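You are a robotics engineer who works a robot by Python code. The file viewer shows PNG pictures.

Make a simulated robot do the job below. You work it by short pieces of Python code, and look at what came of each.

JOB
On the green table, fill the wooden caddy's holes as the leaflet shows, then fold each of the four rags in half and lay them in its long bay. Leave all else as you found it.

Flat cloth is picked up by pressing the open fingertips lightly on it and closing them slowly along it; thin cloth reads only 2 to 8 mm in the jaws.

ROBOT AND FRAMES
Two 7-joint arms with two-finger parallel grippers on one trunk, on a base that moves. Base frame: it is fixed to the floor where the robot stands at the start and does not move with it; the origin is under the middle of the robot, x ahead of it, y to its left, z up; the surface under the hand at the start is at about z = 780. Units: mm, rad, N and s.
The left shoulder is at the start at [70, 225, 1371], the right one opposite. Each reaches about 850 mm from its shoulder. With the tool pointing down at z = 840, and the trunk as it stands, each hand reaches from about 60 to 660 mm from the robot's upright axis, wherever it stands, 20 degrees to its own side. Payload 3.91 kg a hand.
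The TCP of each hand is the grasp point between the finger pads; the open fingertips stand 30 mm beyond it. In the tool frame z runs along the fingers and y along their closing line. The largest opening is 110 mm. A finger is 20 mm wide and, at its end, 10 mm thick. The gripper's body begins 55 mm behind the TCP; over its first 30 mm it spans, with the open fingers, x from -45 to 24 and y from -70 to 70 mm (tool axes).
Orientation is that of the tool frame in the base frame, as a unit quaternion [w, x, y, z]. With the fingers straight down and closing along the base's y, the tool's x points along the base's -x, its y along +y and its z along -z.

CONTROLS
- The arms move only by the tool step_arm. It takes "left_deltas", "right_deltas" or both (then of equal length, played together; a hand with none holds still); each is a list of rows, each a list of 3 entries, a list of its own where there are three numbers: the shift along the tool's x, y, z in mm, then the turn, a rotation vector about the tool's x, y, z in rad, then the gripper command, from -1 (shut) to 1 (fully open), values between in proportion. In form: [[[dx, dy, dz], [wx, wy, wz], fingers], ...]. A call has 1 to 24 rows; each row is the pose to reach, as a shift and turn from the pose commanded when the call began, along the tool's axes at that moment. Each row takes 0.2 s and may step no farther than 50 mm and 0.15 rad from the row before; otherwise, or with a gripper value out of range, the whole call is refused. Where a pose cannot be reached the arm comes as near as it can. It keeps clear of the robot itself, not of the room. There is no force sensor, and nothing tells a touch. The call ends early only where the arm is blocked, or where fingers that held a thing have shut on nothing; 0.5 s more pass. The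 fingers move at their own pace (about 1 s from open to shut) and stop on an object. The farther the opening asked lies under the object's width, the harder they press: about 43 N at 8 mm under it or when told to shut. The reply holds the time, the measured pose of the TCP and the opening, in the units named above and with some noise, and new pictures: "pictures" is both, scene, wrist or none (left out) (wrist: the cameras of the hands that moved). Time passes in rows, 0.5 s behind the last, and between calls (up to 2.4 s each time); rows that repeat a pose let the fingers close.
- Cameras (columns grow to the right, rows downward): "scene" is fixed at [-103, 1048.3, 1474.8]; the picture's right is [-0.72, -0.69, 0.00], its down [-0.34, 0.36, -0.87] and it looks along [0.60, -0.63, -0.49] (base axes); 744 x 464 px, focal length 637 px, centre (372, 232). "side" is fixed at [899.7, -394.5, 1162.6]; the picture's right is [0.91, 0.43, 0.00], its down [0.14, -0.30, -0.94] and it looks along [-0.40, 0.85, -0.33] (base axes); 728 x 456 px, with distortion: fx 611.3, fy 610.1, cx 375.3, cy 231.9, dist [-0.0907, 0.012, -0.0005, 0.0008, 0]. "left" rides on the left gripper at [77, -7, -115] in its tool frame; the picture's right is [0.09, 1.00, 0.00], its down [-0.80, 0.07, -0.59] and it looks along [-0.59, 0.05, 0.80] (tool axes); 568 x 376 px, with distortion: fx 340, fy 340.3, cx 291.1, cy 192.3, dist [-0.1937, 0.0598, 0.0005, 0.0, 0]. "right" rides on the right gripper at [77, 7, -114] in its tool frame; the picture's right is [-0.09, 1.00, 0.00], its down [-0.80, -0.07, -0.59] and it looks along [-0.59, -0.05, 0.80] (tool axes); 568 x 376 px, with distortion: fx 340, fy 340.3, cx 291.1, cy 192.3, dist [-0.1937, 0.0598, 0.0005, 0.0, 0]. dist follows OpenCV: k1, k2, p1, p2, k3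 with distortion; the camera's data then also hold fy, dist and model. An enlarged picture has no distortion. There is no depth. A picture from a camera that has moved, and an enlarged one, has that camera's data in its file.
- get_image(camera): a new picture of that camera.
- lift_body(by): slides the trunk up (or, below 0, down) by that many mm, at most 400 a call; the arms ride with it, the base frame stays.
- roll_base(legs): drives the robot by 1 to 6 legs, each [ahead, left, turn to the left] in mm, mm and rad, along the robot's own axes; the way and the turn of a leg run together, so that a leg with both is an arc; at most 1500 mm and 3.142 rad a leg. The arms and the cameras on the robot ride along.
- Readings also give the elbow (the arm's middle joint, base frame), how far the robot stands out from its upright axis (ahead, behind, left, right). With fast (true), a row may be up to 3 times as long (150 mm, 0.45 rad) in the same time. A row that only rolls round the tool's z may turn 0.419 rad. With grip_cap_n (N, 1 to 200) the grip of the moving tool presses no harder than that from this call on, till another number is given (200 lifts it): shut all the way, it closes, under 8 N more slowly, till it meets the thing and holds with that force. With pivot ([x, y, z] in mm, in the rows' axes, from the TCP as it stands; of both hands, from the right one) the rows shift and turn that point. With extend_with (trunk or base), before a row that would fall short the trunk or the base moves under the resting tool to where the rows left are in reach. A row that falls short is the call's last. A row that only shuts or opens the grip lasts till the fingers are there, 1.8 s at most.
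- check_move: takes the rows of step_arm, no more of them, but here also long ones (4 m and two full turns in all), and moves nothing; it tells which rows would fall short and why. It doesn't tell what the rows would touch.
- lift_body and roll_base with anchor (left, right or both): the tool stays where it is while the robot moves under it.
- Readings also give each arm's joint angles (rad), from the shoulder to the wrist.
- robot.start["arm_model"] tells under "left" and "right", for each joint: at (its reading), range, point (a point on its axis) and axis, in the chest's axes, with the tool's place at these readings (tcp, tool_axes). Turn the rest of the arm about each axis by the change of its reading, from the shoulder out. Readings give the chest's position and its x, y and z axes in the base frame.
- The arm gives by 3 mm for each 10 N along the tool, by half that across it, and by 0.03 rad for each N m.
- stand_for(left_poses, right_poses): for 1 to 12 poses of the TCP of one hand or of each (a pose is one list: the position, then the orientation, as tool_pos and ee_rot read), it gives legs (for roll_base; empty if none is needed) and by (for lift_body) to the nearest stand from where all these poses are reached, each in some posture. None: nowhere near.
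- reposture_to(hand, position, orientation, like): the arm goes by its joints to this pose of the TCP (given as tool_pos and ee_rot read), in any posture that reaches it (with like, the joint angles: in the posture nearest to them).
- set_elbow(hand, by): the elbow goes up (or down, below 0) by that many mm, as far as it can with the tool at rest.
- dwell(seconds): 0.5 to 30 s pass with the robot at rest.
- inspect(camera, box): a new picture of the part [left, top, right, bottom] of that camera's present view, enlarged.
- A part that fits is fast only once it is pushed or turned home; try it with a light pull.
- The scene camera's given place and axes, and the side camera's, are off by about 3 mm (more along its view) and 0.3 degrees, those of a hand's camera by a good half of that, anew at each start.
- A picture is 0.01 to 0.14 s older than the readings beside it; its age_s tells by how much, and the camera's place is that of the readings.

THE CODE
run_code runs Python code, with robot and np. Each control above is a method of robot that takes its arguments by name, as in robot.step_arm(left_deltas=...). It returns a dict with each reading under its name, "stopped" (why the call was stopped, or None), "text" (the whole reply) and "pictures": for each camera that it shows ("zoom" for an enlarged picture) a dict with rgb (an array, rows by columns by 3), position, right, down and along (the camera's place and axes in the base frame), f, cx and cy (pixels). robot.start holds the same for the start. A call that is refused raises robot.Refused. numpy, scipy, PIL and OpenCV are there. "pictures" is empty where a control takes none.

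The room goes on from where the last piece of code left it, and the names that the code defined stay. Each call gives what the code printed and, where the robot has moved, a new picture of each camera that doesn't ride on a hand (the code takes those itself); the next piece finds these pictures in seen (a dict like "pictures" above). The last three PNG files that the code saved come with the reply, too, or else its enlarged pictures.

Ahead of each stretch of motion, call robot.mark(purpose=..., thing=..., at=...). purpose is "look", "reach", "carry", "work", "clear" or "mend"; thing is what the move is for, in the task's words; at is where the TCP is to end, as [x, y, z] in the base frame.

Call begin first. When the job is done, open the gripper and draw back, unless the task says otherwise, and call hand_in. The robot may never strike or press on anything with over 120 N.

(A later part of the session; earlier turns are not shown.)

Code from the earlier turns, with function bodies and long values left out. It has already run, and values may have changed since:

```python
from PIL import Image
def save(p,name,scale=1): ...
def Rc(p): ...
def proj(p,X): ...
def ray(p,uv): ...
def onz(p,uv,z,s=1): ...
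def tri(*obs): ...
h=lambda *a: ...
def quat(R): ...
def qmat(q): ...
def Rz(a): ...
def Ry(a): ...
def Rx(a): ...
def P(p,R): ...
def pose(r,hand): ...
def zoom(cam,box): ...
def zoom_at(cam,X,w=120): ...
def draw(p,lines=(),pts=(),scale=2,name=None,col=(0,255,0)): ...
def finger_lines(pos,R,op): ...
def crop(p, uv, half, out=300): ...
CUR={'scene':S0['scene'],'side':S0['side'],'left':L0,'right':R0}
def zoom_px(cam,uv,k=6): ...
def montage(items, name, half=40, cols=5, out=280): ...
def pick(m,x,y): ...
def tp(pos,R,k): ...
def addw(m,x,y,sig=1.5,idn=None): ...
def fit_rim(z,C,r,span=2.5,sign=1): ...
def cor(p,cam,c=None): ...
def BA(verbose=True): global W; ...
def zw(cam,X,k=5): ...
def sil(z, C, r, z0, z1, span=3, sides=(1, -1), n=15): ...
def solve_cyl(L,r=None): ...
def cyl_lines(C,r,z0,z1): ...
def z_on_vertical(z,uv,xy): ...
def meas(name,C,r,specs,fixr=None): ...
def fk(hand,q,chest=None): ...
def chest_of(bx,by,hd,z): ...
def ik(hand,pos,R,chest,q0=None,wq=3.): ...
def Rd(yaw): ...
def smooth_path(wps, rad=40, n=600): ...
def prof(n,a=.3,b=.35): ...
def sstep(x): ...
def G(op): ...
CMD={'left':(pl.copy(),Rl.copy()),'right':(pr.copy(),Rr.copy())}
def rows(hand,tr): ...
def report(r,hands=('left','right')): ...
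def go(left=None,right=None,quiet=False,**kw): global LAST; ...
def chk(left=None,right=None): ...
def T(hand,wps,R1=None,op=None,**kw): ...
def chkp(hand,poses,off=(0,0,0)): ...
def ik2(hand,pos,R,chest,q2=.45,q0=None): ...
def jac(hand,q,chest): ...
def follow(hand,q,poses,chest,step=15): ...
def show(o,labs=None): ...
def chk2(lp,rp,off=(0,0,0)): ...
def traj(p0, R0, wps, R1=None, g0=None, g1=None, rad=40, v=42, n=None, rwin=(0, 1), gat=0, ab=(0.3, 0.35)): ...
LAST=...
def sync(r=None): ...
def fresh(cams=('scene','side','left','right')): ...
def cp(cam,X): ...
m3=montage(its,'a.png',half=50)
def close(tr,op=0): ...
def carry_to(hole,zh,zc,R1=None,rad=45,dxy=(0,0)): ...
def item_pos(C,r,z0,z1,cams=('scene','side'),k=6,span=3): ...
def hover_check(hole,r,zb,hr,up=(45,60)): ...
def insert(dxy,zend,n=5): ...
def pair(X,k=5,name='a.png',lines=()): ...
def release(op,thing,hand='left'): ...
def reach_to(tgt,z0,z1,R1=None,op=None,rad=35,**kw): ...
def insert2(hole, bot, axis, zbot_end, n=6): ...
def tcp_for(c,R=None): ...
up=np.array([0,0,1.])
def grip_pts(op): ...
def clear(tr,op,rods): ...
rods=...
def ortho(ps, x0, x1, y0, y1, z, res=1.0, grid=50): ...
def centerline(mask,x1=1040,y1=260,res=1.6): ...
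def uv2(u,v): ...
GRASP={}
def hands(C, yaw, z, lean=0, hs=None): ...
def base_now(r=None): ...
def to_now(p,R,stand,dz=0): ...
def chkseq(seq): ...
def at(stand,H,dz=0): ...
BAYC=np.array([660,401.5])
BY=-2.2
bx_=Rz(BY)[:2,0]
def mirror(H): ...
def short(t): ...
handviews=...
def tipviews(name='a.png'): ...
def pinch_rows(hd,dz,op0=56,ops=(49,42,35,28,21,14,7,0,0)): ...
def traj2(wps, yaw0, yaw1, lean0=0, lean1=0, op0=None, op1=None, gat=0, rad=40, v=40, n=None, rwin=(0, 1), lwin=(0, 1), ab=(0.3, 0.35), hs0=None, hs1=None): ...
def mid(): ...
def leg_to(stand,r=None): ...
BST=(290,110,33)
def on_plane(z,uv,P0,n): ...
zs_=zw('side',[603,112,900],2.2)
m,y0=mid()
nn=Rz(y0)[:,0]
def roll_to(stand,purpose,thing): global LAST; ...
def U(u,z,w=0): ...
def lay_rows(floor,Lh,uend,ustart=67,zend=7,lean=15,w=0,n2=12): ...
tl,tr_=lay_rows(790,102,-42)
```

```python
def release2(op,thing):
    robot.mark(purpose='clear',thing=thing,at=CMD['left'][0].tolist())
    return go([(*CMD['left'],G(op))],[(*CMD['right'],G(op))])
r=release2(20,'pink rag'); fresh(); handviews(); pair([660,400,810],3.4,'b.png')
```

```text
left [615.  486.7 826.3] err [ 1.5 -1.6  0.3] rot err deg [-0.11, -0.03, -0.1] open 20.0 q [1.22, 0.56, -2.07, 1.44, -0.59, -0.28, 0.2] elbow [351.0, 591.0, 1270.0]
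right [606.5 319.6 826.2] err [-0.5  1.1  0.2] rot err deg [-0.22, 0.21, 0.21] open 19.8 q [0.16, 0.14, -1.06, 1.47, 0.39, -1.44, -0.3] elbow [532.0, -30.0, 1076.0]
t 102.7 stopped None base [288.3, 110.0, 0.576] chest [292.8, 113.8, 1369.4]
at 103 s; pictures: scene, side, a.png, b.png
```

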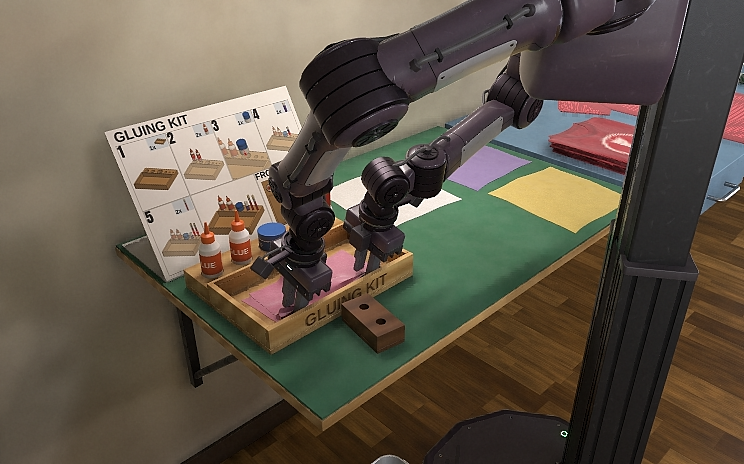

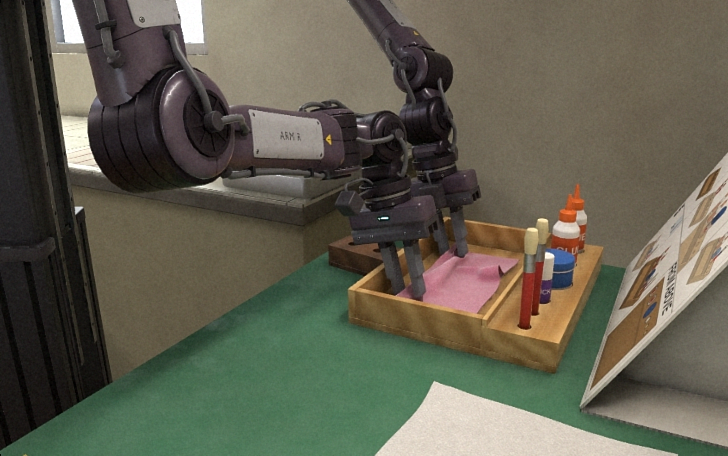

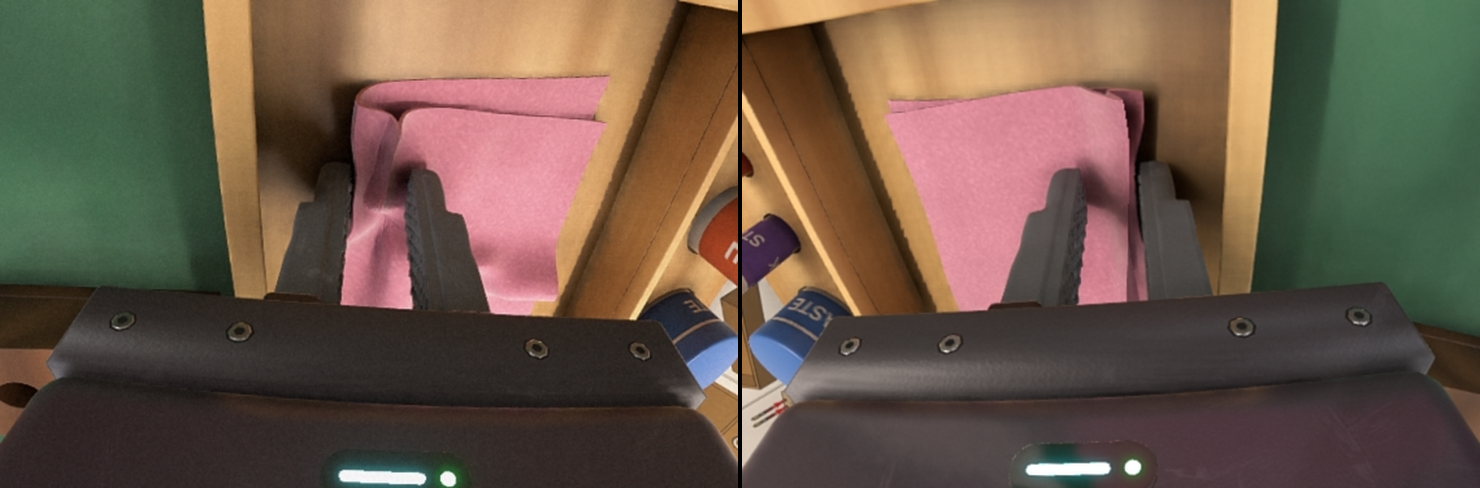

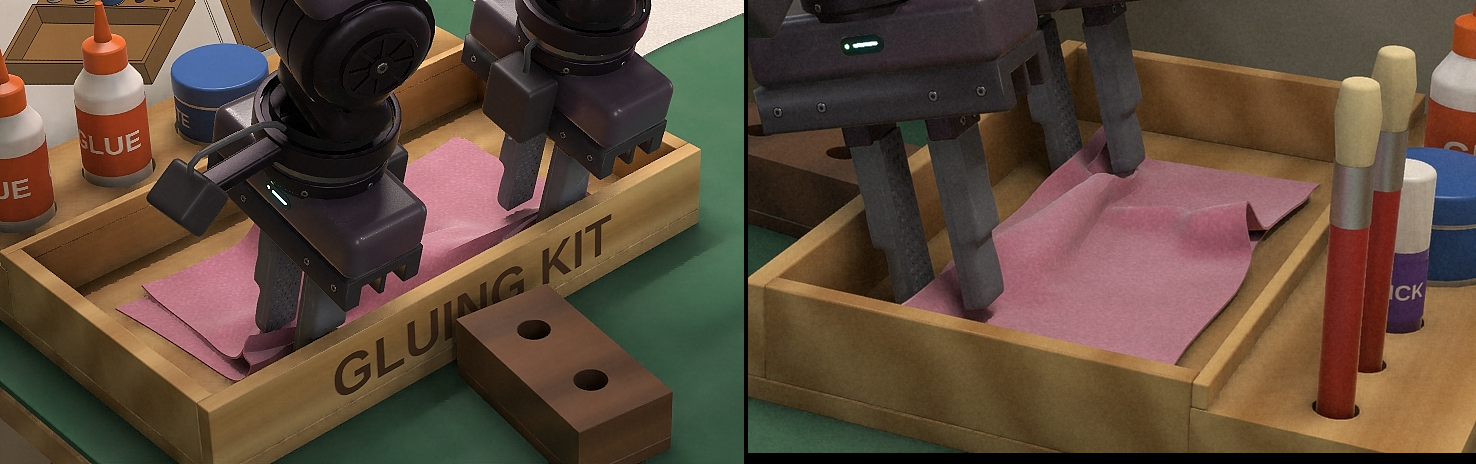

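```python
m,y0=mid()
tl,tr_=traj2([m,m+[-4,0,32],U(-5,862)],BY,BY,15,0,rad=25,v=28,lwin=(.2,1))
if 'every row' in chk(tl,tr_)['text']:
    robot.mark(purpose='clear',thing='pink rag',at=tl[-1][0].tolist())
    r=go(tl,tr_); fresh(); handviews(); pair([660,400,800],3.4,'b.png')
    def bayviews(z,name='c.png',cams=('left','right','side')):
        ims=[]
        for c in cams:
            ps=[cor(CUR[c],c)]+([zw(c,[660,400,z],3.2)] if c in('side','scene') else [])
            ims.append(ortho(ps,555,765,225,585,z,2.0)[0])
        if len(ims)%2: ims.append(np.zeros_like(ims[0]))
        Image.fromarray(np.vstack([np.hstack(ims[i:i+2]) for i in range(0,len(ims),2)])).save(name)
    bayviews(793,cams=('left','right','side','scene'))
```

```text
5 rows: every row is in reach
left [659.3 485.2 893. ] err [ 1.  -1.4  1. ] rot err deg [-0.0, -0.16, 0.26] open 20.0 q [1.36, 0.33, -1.98, 1.23, -1.05, -0.04, 0.32] elbow [418.0, 557.0, 1300.0]
right [651.6 317.6 893. ] err [-0.1  0.8  1. ] rot err deg [-0.24, 0.09, 0.42] open 19.8 q [0.06, -0.02, -0.59, 1.6, 0.23, -1.66, -0.6] elbow [492.0, -7.0, 1071.0]
t 104.2 stopped None base [288.3, 110.0, 0.576] chest [293.4, 113.7, 1369.4]
at 104 s; pictures: scene, side, a.png, b.png, c.png
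```

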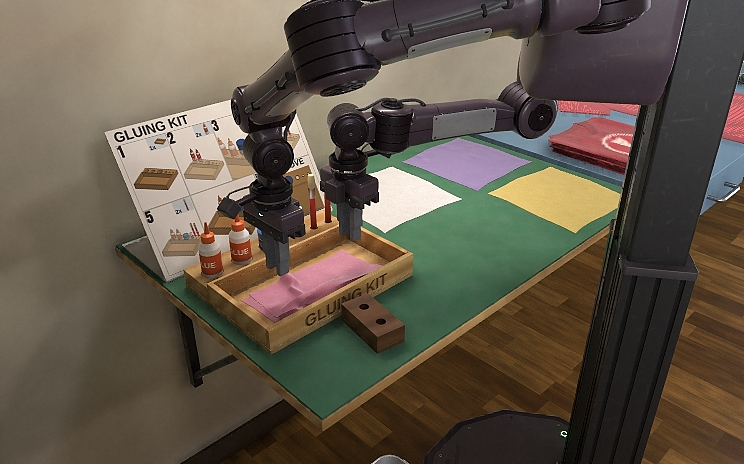

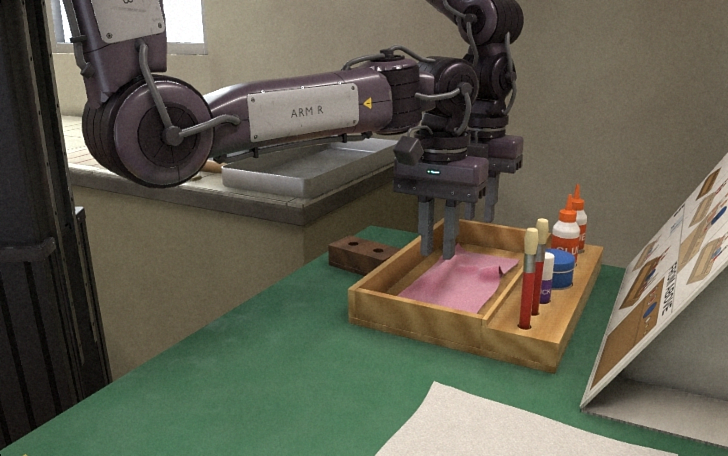

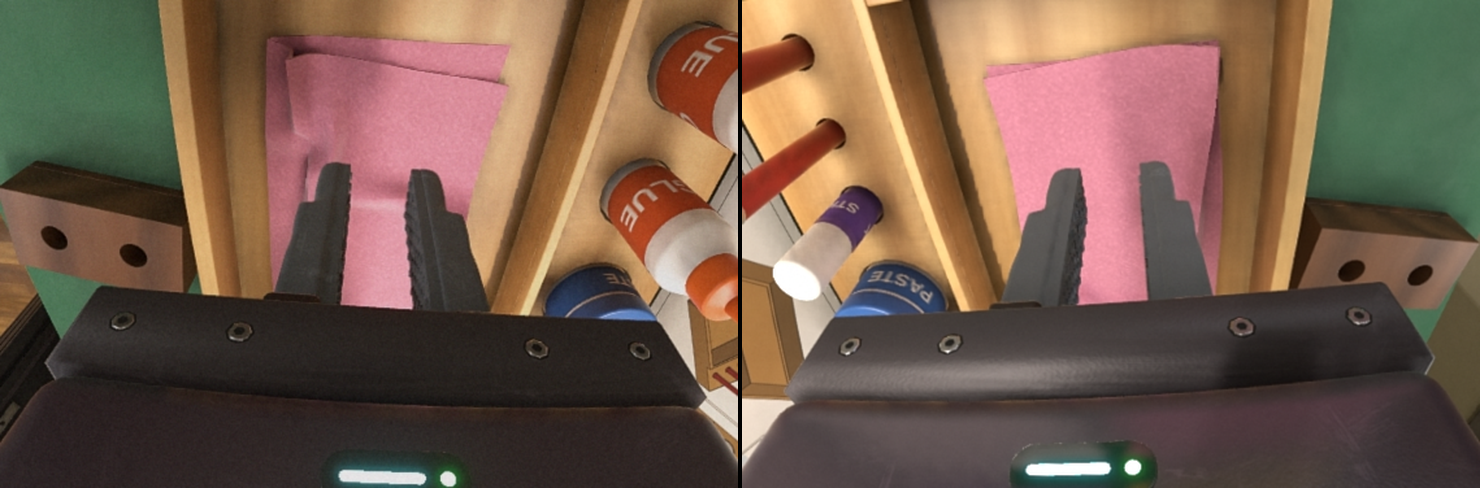

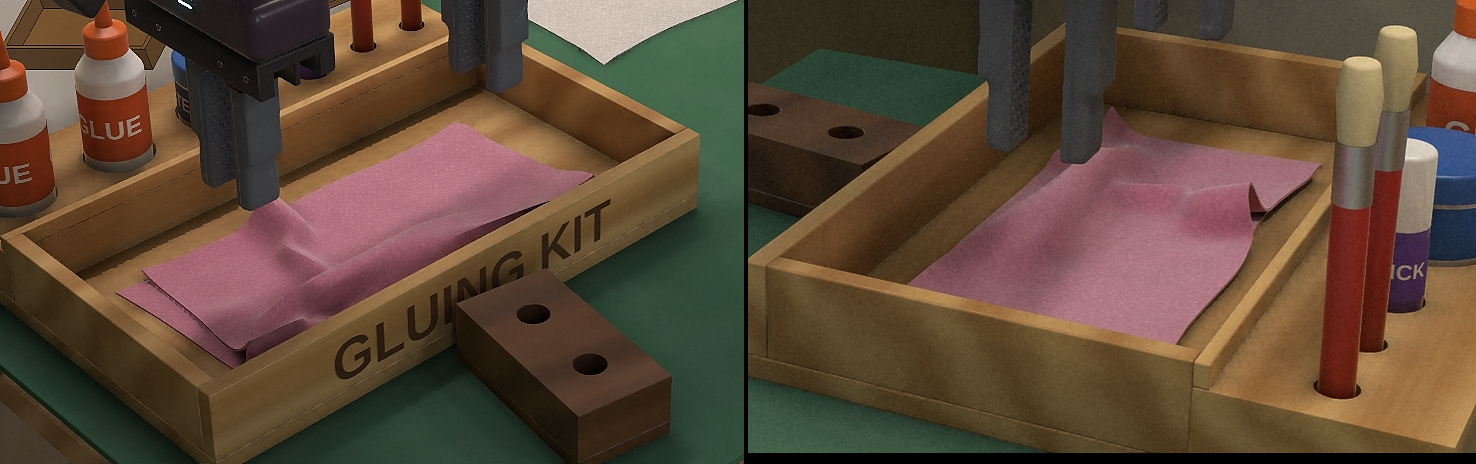

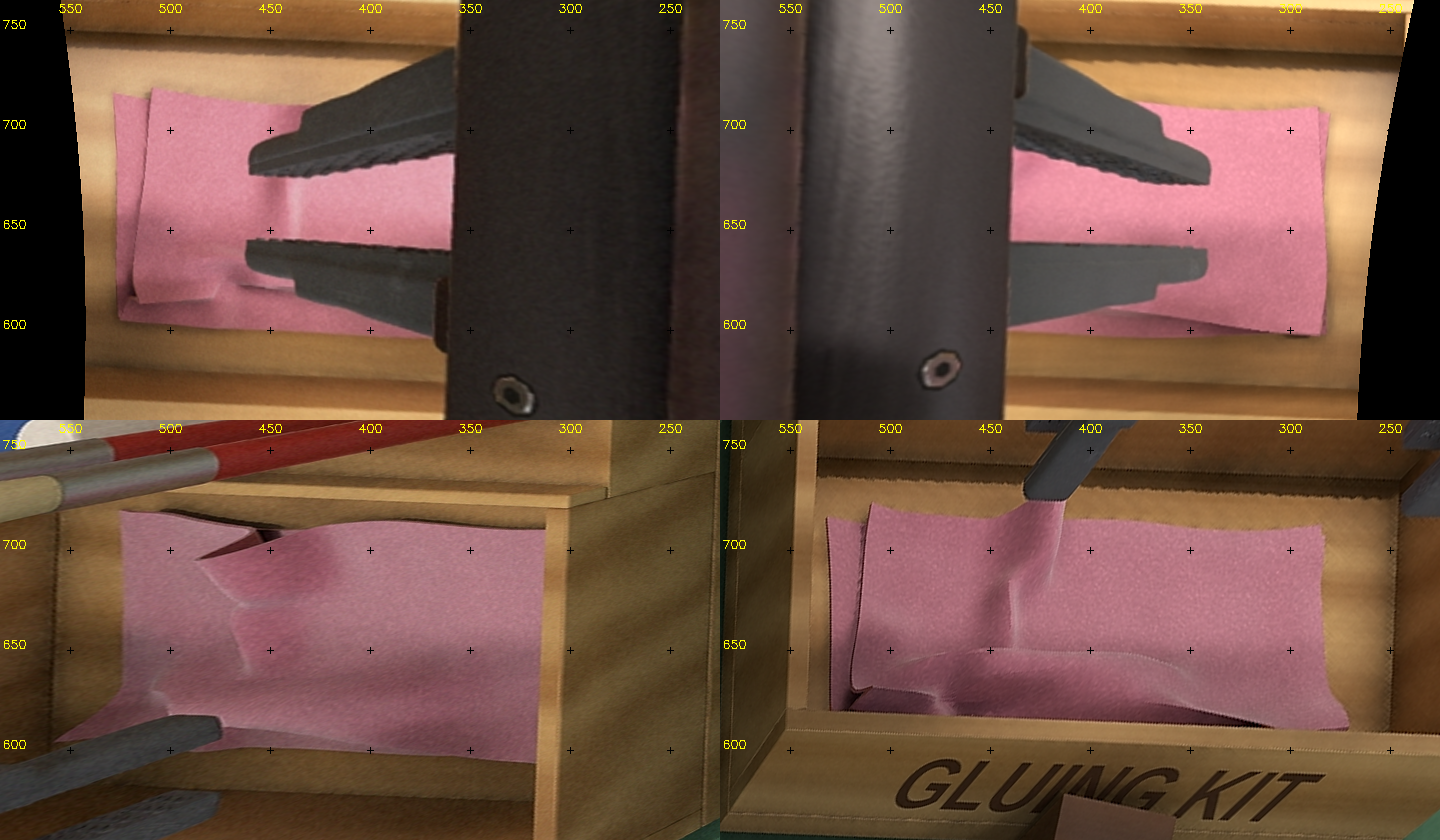

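```python
m,y0=mid()
tl,tr_=traj2([m,U(18,835,-2),U(18,791.0,-2)],BY,BY,rad=20,v=22,ab=(.3,.6))
ey=np.array([-bx_[1],bx_[0],0])
pl_,Rl_,g=tl[-1]
for f in prof(5,.4,.4): tl.append((pl_+ey*17*f,Rl_,g)); tr_.append(tr_[-1])
print(clear(tl,20,rods),clear(tr_,20,rods))
if 'every row' in chk(tl,tr_)['text']:
    robot.mark(purpose='work',thing='pink rag',at=tl[-1][0].tolist())
    r=go(tl,tr_); fresh(); handviews(); pair([660,400,800],3.4,'b.png')
```

```text
{'b1': 140.7, 'b2': 178.4, 'stick': 98.6, 'jar': 33.6, 'B': 23.3, 'A': 25.7} {'b1': 34.3, 'b2': 45.2, 'stick': 31.1, 'jar': 36.5, 'B': 104.0, 'A': 166.5}
11 rows: every row is in reach
left [684.1 497.7 822.1] err [ 2.3 -3.   1.1] rot err deg [-0.09, -0.4, 0.09] open 20.0 q [1.21, 0.13, -2.06, 0.8, -0.93, 0.08, 0.18] elbow [446.0, 505.0, 1255.0]
right [674.2 314.7 822.3] err [-0.4  0.8  1.3] rot err deg [-0.08, -0.08, 0.26] open 19.8 q [0.09, -0.06, -0.49, 1.35, 0.18, -1.45, -0.65] elbow [491.0, 8.0, 1074.0]
t 106.8 stopped None base [288.3, 110.0, 0.576] chest [293.2, 113.0, 1370.4]
at 108 s; pictures: scene, side, a.png, b.png
```

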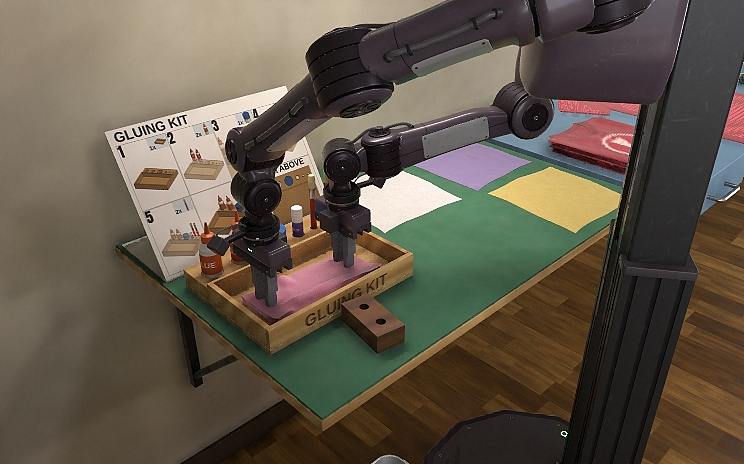

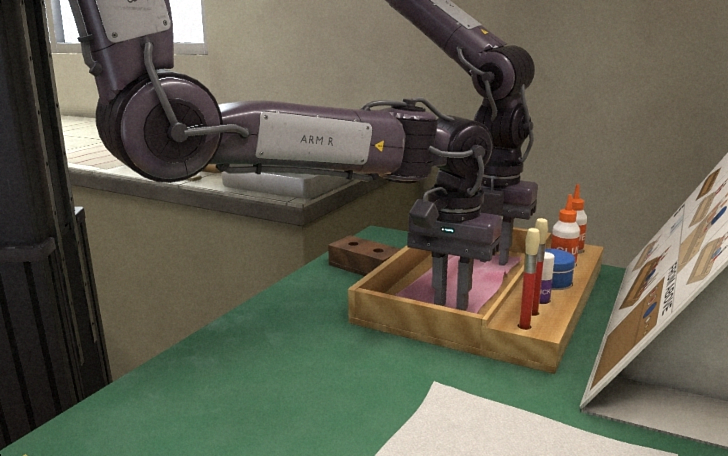

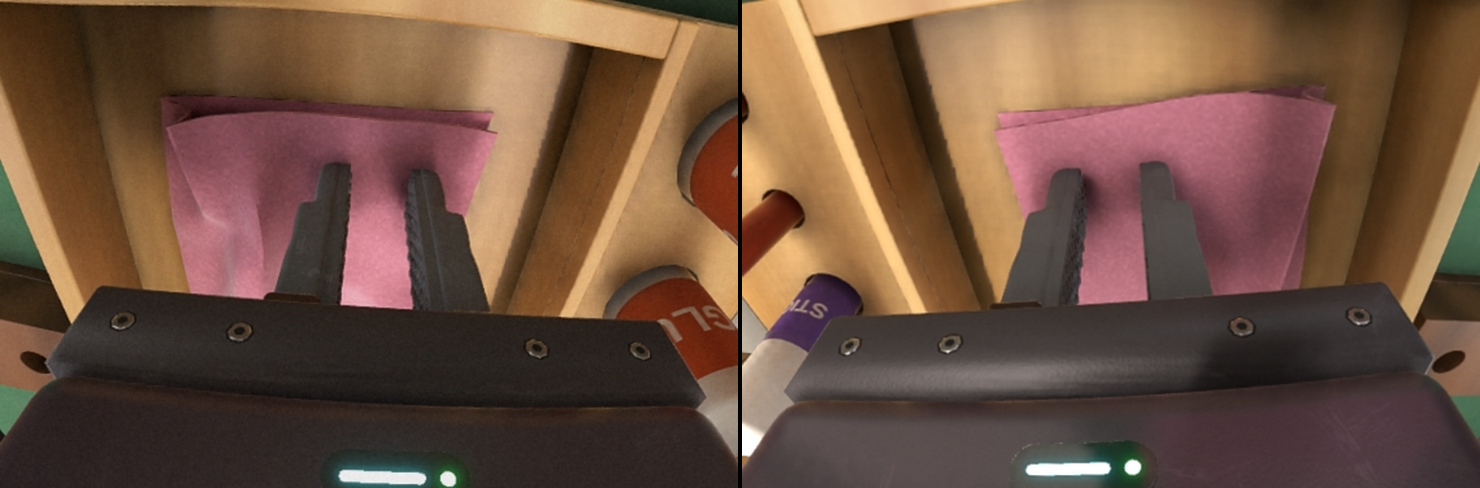

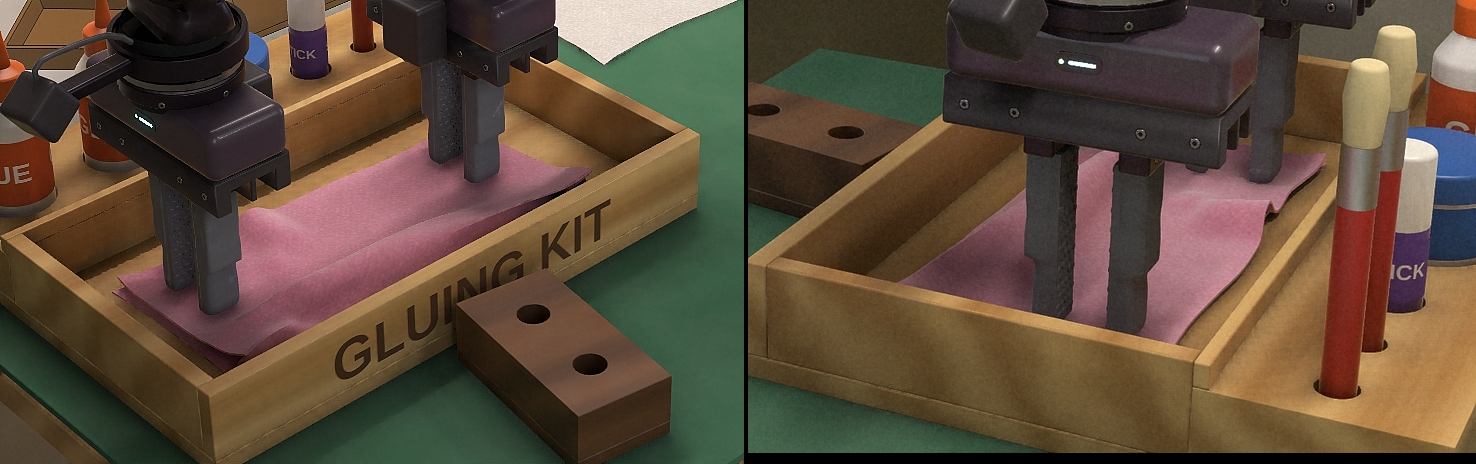

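```python
def sweep(st0,st1,Cw,yaw,z,rag=0,op=32):
    # min clearance to rods/leaflet while rolling st0->st1 with the hands' midpoint at world Cw (at st0)
    D=Rz(-st0[2])[:2,:2]@(np.array(st1[:2])-st0[:2]); th=np.radians(st1[2]-st0[2]) or 1e-6
    Vf=lambda t:np.array([[np.sin(t),-(1-np.cos(t))],[1-np.cos(t),np.sin(t)]])/th
    v=np.linalg.solve(Vf(th),D); H=hands(Cw,yaw,z); Pn=np.vstack([H[k][0]+grip_pts(op)@H[k][1].T for k in H])
    if rag: Pn=np.vstack([Pn]+[[np.r_[Cw,z-rag]+Rz(yaw)@[dx,s,0] for s in np.linspace(-130,130,27) for dx in (-15,15)]])
    rel=(Pn-[st0[0],st0[1],0])@Rz(st0[2]); out={}
    for f in np.linspace(0,1,30):
        b=np.array(st0[:2])+Rz(st0[2])[:2,:2]@(Vf(th*f)@v); X=rel@Rz(st0[2]+np.degrees(th*f)).T+[b[0],b[1],0]
        for n,(x,y,r_,top) in rods.items(): out[n]=min(out.get(n,1e9),np.hypot(np.maximum(np.hypot(X[:,0]-x,X[:,1]-y)-r_,0),np.maximum(X[:,2]-top,0)).min())
        out['leaflet']=min(out.get('leaflet',1e9),np.hypot(np.maximum(150-X[:,1],0),np.maximum(((X[:,2]-780)-(X[:,0]-868)*1.5)/1.8,0)).min())
        out['bucket']=min(out.get('bucket',1e9),np.hypot(b[0]-430,b[1]-555)-400); out['basex']=max(out.get('basex',0),b[0])
    Ce=Rz(st1[2]-st0[2])@(np.r_[Cw,0]-[st0[0],st0[1],0])+[st1[0],st1[1],0]
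    return {k:round(float(v)) for k,v in out.items()},Ce[:2],yaw+st1[2]-st0[2]
def rel2w(stand,rel): return (Rz(stand[2])@[rel[0],rel[1],0])[:2]+stand[:2]
WST=(335,-10,10); b0=base_now(); Cw,yw=GRASP['white']
for rel,ry in (((410,0),-25),((430,10),-25),((400,20),-30)):
    print(rel,'empty',rel2w(b0,rel),sweep(b0,WST,rel2w(b0,rel),ry+b0[2],865))
    print('   loaded',rel2w(WST,rel),sweep(WST,BST,rel2w(WST,rel),ry+WST[2],962,rag=112))
    seq=[hands(U(18,0)[:2],BY,850),hands(rel2w(b0,rel),ry+b0[2],865),at(WST,hands(Cw,yw,830)),at(WST,hands(Cw,yw,779)),at(WST,hands(Cw,yw,900)),at(WST,hands(rel2w(WST,rel),ry+WST[2],962)),hands(U(67,0)[:2],BY,945),hands(U(67,0)[:2],BY,905),hands(U(-42,0)[:2],BY,803,15)]
    print('  ',short(chkseq(seq)))
# column extent from the hand camera picture of the start stand
print(onz(cor(m3['meta'][0][2],'left'),(0,0),255) is not None)
zc2=cor(CUR['scene'],'scene'); print([ (Rz(-b0[2])@(onz(zc2,uv,255)-[b0[0],b0[1],0])).round() for uv in ((570,455),(572,440))])
```

```text
(410, 0) empty [632.1 333.3] ({'b1': 10, 'b2': 10, 'stick': 54, 'jar': 73, 'B': 82, 'A': 121, 'leaflet': 114, 'bucket': 67, 'basex': 335}, array([738.8,  61.2]), np.float64(-15.0))
   loaded [738.8  61.2] ({'b1': 31, 'b2': 14, 'stick': 47, 'jar': 63, 'B': 114, 'A': 154, 'leaflet': 106, 'bucket': 67, 'basex': 335}, array([633.9, 333.3]), 8)
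   every row is in reach
(430, 10) empty [643.5 352.6] ({'b1': 8, 'b2': 0, 'stick': 35, 'jar': 52, 'B': 63, 'A': 101, 'leaflet': 99, 'bucket': 67, 'basex': 335}, array([756.7,  74.5]), np.float64(-15.0))
   loaded [756.7  74.5] ({'b1': 10, 'b2': 0, 'stick': 26, 'jar': 42, 'B': 93, 'A': 133, 'leaflet': 92, 'bucket': 67, 'basex': 335}, array([645.2, 352.6]), 8)
   every row is in reach
(400, 20) empty [612.9 344.6] ({'b1': 10, 'b2': 10, 'stick': 57, 'jar': 75, 'B': 86, 'A': 125, 'leaflet': 119, 'bucket': 67, 'basex': 335}, array([725.5,  79.2]), np.float64(-20.0))
   loaded [725.5  79.2] ({'b1': 30, 'b2': 13, 'stick': 46, 'jar': 62, 'B': 112, 'A': 152, 'leaflet': 109, 'bucket': 67, 'basex': 335}, array([614.6, 344.6]), 3)
   every row is in reach
True
[array([ -86., -129.,  255.]), array([ -94., -177.,  255.])]
at 110 s; pictures: scene, side
```

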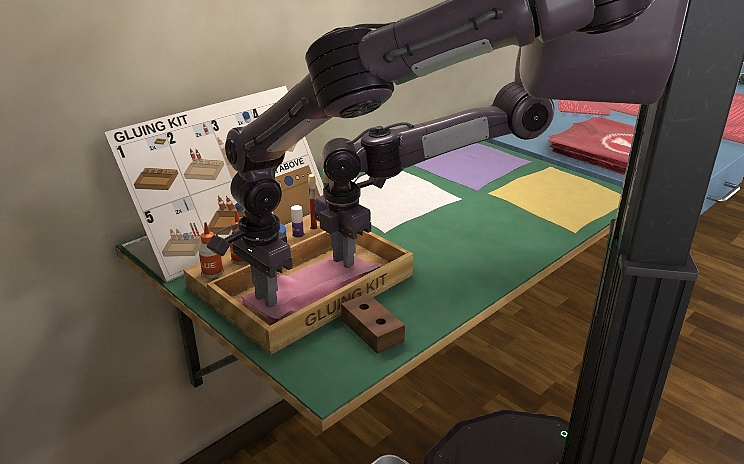

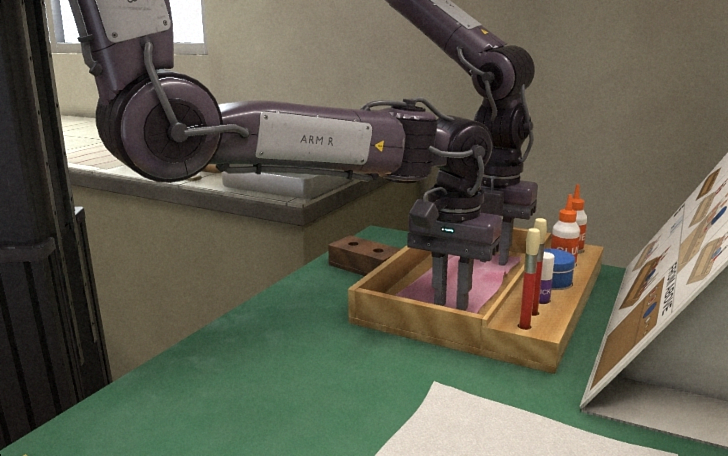

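```python
for rel,ry in (((380,0),-20),((370,10),-20),((380,10),-15),((390,10),-10)):
    print(rel,ry,'empty',rel2w(b0,rel),sweep(b0,WST,rel2w(b0,rel),ry+b0[2],890))
    print('   loaded',rel2w(WST,rel),sweep(WST,BST,rel2w(WST,rel),ry+WST[2],962,rag=112))
    seq=[hands(U(18,0)[:2],BY,850),hands(rel2w(b0,rel),ry+b0[2],890),at(WST,hands(Cw,yw,830)),at(WST,hands(Cw,yw,779)),at(WST,hands(Cw,yw,900)),at(WST,hands(rel2w(WST,rel),ry+WST[2],962)),hands(U(67,0)[:2],BY,945),hands(U(67,0)[:2],BY,905),hands(U(-42,0)[:2],BY,803,15)]
    print('  ',short(chkseq(seq)))
```

```text
(380, 0) -20 empty [607. 317.] ({'b1': 47, 'b2': 38, 'stick': 93, 'jar': 113, 'B': 124, 'A': 162, 'leaflet': 158, 'bucket': 67, 'basex': 335}, array([709.2,  56. ]), np.float64(-10.0))
   loaded [709.2  56. ] ({'b1': 70, 'b2': 53, 'stick': 86, 'jar': 102, 'B': 152, 'A': 193, 'leaflet': 140, 'bucket': 67, 'basex': 335}, array([608.7, 317. ]), 13)
   every row is in reach
(370, 10) -20 empty [593.2 319.9] ({'b1': 53, 'b2': 42, 'stick': 102, 'jar': 122, 'B': 133, 'A': 171, 'leaflet': 168, 'bucket': 67, 'basex': 335}, array([697.6,  64.1]), np.float64(-10.0))
   loaded [697.6  64.1] ({'b1': 78, 'b2': 61, 'stick': 94, 'jar': 110, 'B': 161, 'A': 201, 'leaflet': 150, 'bucket': 67, 'basex': 335}, array([594.9, 319.9]), 13)
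   every row is in reach
(380, 10) -15 empty [601.5 325.4] ({'b1': 50, 'b2': 40, 'stick': 99, 'jar': 119, 'B': 129, 'A': 167, 'leaflet': 166, 'bucket': 67, 'basex': 335}, array([707.5,  65.8]), np.float64(-5.0))
   loaded [707.5  65.8] ({'b1': 78, 'b2': 61, 'stick': 94, 'jar': 110, 'B': 161, 'A': 200, 'leaflet': 151, 'bucket': 67, 'basex': 335}, array([603.2, 325.3]), 18)
   every row is in reach
(390, 10) -10 empty [609.9 330.8] ({'b1': 48, 'b2': 39, 'stick': 96, 'jar': 116, 'B': 126, 'A': 164, 'leaflet': 165, 'bucket': 67, 'basex': 335}, array([717.3,  67.6]), np.float64(0.0))
   loaded [717.3  67.6] ({'b1': 78, 'b2': 61, 'stick': 94, 'jar': 110, 'B': 161, 'A': 198, 'leaflet': 152, 'bucket': 67, 'basex': 335}, array([611.6, 330.8]), 23)
   every row is in reach
at 111 s; pictures: scene, side
```

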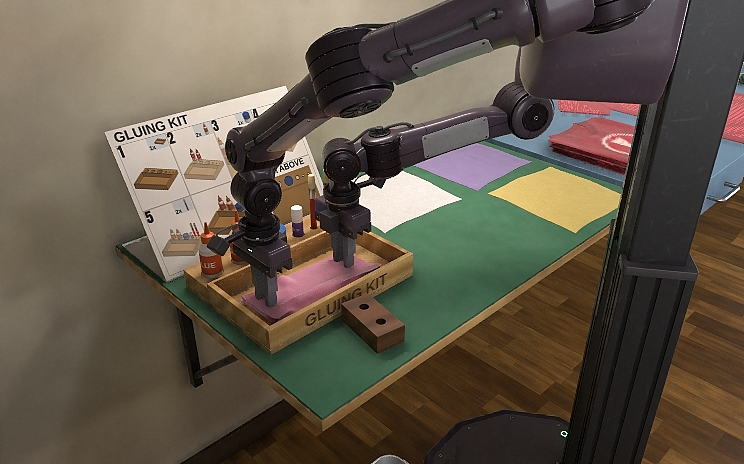

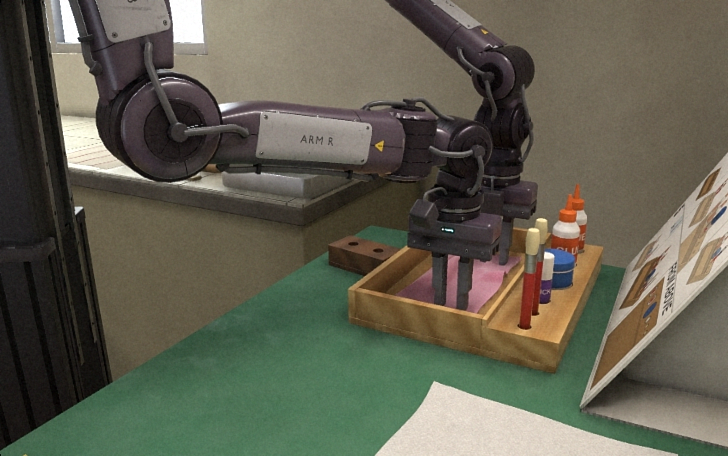

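```python
REL=(380,5); RY=-18
def rise_from_bay(op=32,z=890,lean0=0,first=(0,0,62)):
    m,y0=mid(); b=base_now()
    return traj2([m,m+first,np.r_[rel2w(b,REL),z]],BY,RY+b[2],lean0,0,op1=op,gat=.45,rad=35,v=36,rwin=(.3,1),lwin=(.15,.8))
tl,tr_=rise_from_bay(); print(clear(tl,32,rods),clear(tr_,32,rods))
if 'every row' in chk(tl,tr_)['text']:
    robot.mark(purpose='clear',thing='pink rag',at=tl[-1][0].tolist())
    r=go(tl,tr_)
    r=roll_to(WST,'reach','white rag'); fresh(); handviews(); pair([660,400,800],3.4,'b.png')
    o=[ortho([cor(CUR[c],c)],660,990,-150,190,782,2.0)[0] for c in ('left','right')]; Image.fromarray(np.hstack(o)).save('c.png')
```

```text
{'b1': 135.5, 'b2': 165.6, 'stick': 114.1, 'jar': 48.7, 'B': 23.3, 'A': 25.9} {'b1': 34.3, 'b2': 45.6, 'stick': 31.6, 'jar': 41.5, 'B': 102.4, 'A': 164.8}
8 rows: every row is in reach
left [583.1 401.9 920. ] err [ 0.8 -1.4  0. ] rot err deg [-0.12, -0.34, 0.11] open 32.0 q [1.33, 0.46, -1.9, 1.7, -1.16, -0.27, 0.9] elbow [386.0, 581.0, 1297.0]
right [627.2 239.5 920.9] err [0.9 0.4 0.9] rot err deg [0.0, 0.0, 0.11] open 31.8 q [-0.17, 0.11, -0.5, 1.94, 0.08, -1.74, -0.82] elbow [455.0, -78.0, 1072.0]
t 112.9 stopped None base [288.3, 110.0, 0.576] chest [293.0, 113.2, 1369.3]
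left [721.1 141.2 920.5] err [-2.1 -3.4  0.5] rot err deg [-0.01, -0.16, 0.0] open 32.0 q [1.33, 0.45, -1.9, 1.69, -1.16, -0.27, 0.9] elbow [611.0, 383.0, 1297.0]
right [697.8 -24.4 920.6] err [-1.6 -0.6  0.6] rot err deg [0.16, -0.01, 0.0] open 31.8 q [-0.17, 0.11, -0.51, 1.94, 0.08, -1.74, -0.82] elbow [415.0, -249.0, 1072.0]
t 115.1 stopped None base [337.9, -10.3, 0.174] chest [340.9, -10.2, 1369.3]
at 115 s; pictures: scene, side, a.png, b.png, c.png
```

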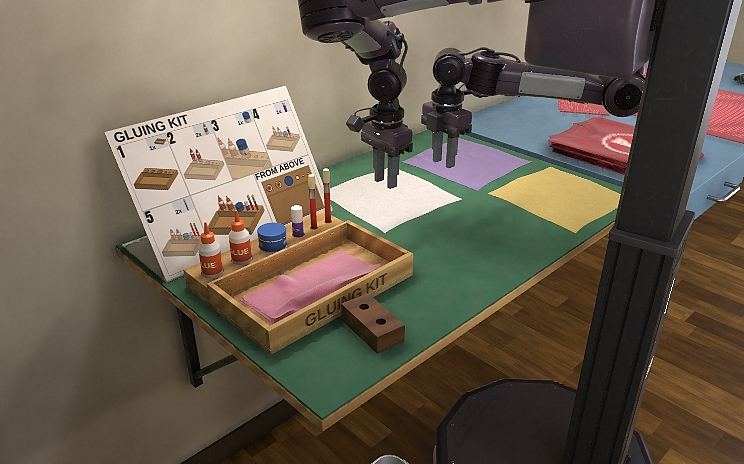

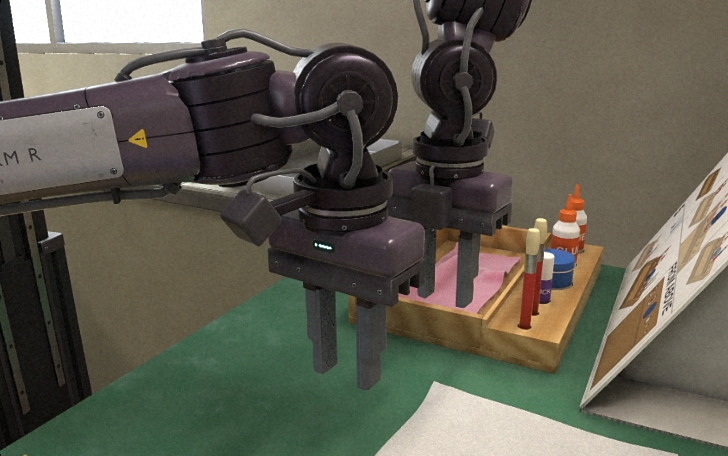

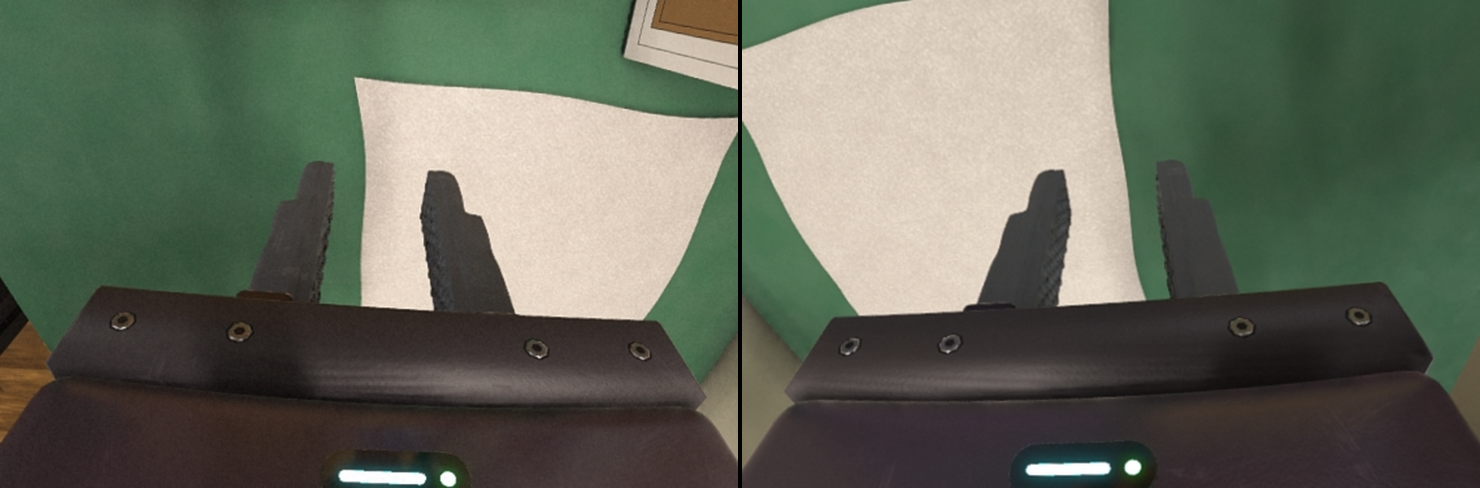

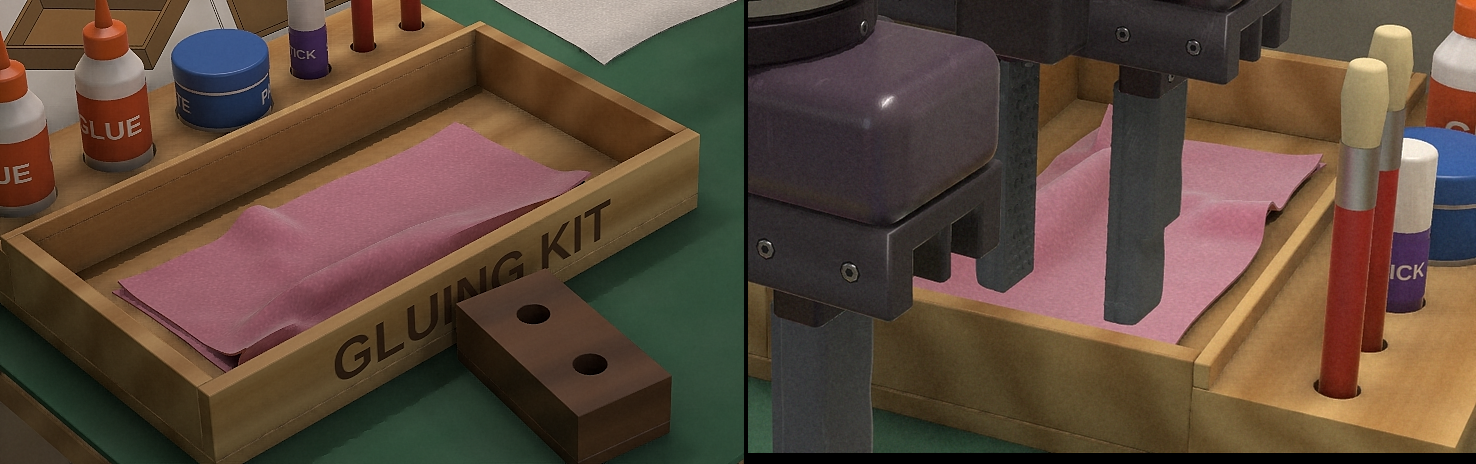

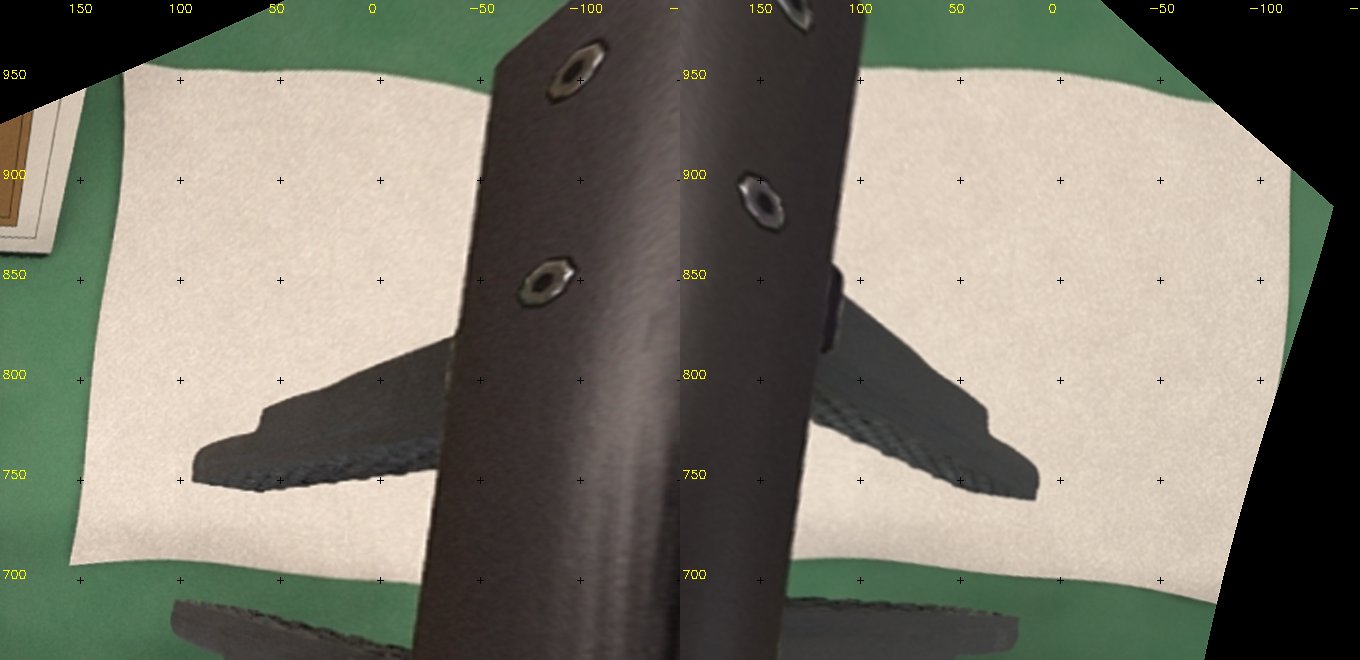

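```python
def descend_to(C,yaw,zp=779.7,zmid=62):
    m,y0=mid()
    return traj2([m,np.r_[C,780+zmid],np.r_[C,zp]],y0,yaw,rad=45,v=36,rwin=(0,.7),ab=(.3,.6))
sync(); GRASP['white']=(np.array([824.3,17.5]),-5.6)
tl,tr_=descend_to(*GRASP['white']); print(clear(tl,32,rods),[round(float(t[0][2]),1) for t in tl])
if 'every row' in chk(tl,tr_)['text']:
    robot.mark(purpose='reach',thing='white rag',at=tl[-1][0].tolist())
    r=go(tl,tr_); fresh(); handviews()
```

```text
{'b1': 77.7, 'b2': 43.1, 'stick': 119.7, 'jar': 169.6, 'B': 233.3, 'A': 293.7} [917.2, 908.3, 896.8, 884.6, 865.0, 841.3, 822.8, 812.4, 809.7]
9 rows: every row is in reach
left [832.6 102.2 811. ] err [0.  0.1 1.3] rot err deg [-0.16, 0.01, -0.24] open 32.0 q [1.12, -0.04, -1.96, 0.72, -1.0, -0.04, 0.56] elbow [633.0, 240.0, 1233.0]
right [815.7 -66.9 811.1] err [-0.3  0.2  1.4] rot err deg [-0.08, 0.08, 0.01] open 31.8 q [0.08, -0.01, -0.22, 1.35, -0.03, -1.43, -1.05] elbow [487.0, -204.0, 1072.0]
t 117.2 stopped None base [337.8, -10.2, 0.174] chest [340.4, -9.7, 1369.5]
at 117 s; pictures: scene, side, a.png
```

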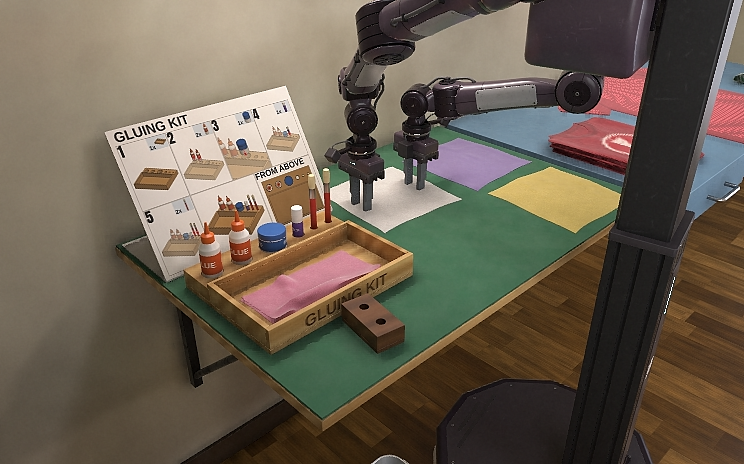

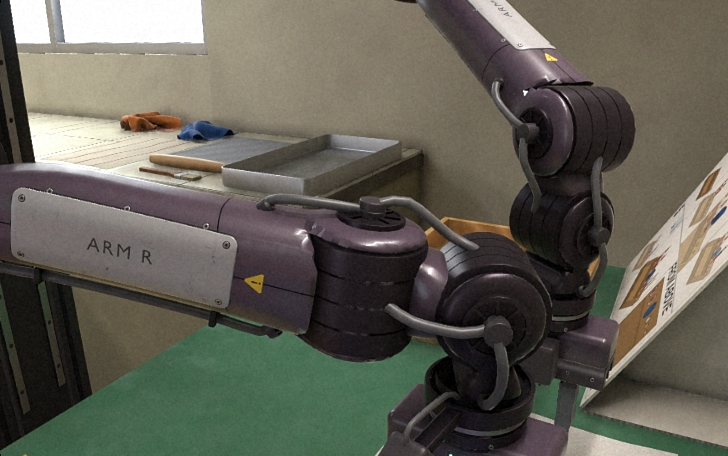

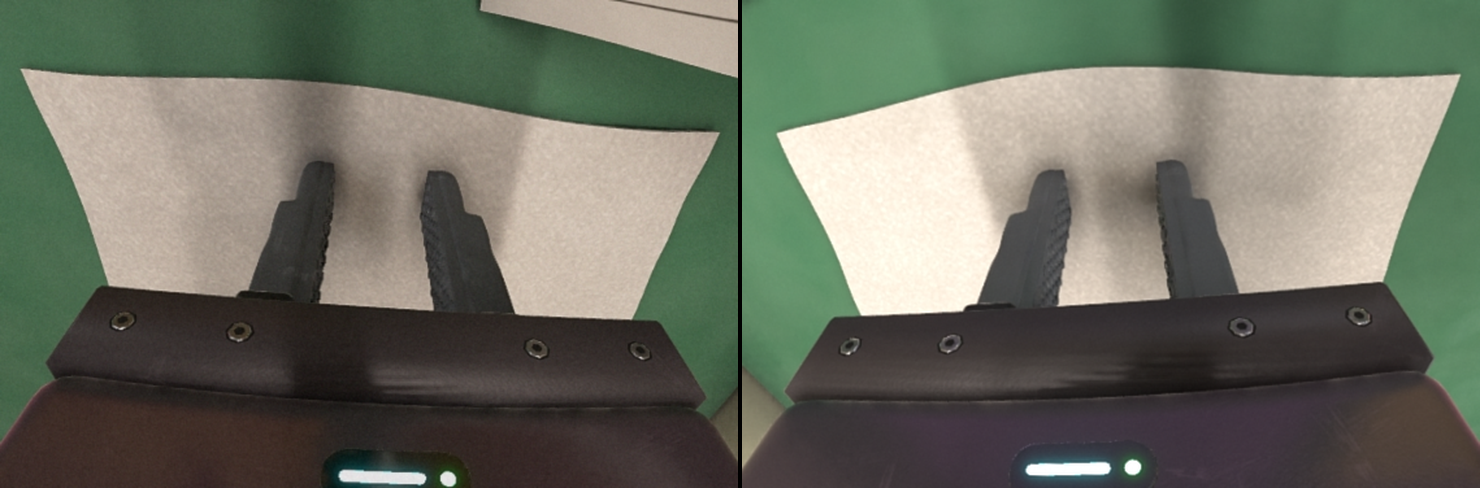

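```python
def pinch2(thing,ops=(26,20,14,7,0),dz=.2):
    robot.mark(purpose='work',thing=thing,at=CMD['left'][0].tolist())
    f=lambda hd:[(CMD[hd][0]-dz*up*(i+1)/len(ops),CMD[hd][1],G(o)) for i,o in enumerate(ops)]
    return go(f('left'),f('right'))
def tipviews2(name='b.png'):
    ims=[]
    for hd in ('left','right'):
        p,R=pose(LAST,hd); ims.append(draw(zw('scene',p+30*R[:,2]+[0,0,8],6),scale=.98)); ims.append(draw(zw(hd,p+30*R[:,2],2.2),scale=1.22))
    M=Image.new('RGB',(1430,920))
    for i,im in enumerate(ims): M.paste(im,((i%2)*732,(i//2)*460))
    M.save(name)
r=pinch2('white rag'); fresh(); handviews(); tipviews2()
```

```text
left [832.9 101.6 811. ] err [ 0.3 -0.5  1.5] rot err deg [-0.32, 0.02, 0.09] open 2.1 q [1.12, -0.04, -1.96, 0.72, -1.0, -0.04, 0.56] elbow [633.0, 241.0, 1232.0]
right [816.4 -66.3 811.1] err [0.4 0.8 1.6] rot err deg [0.01, 0.16, 0.09] open 2.2 q [0.09, -0.01, -0.22, 1.34, -0.03, -1.43, -1.05] elbow [488.0, -203.0, 1072.0]
t 125.6 stopped None base [337.9, -10.2, 0.174] chest [340.7, -9.9, 1369.3]
at 126 s; pictures: scene, side, a.png, b.png
```

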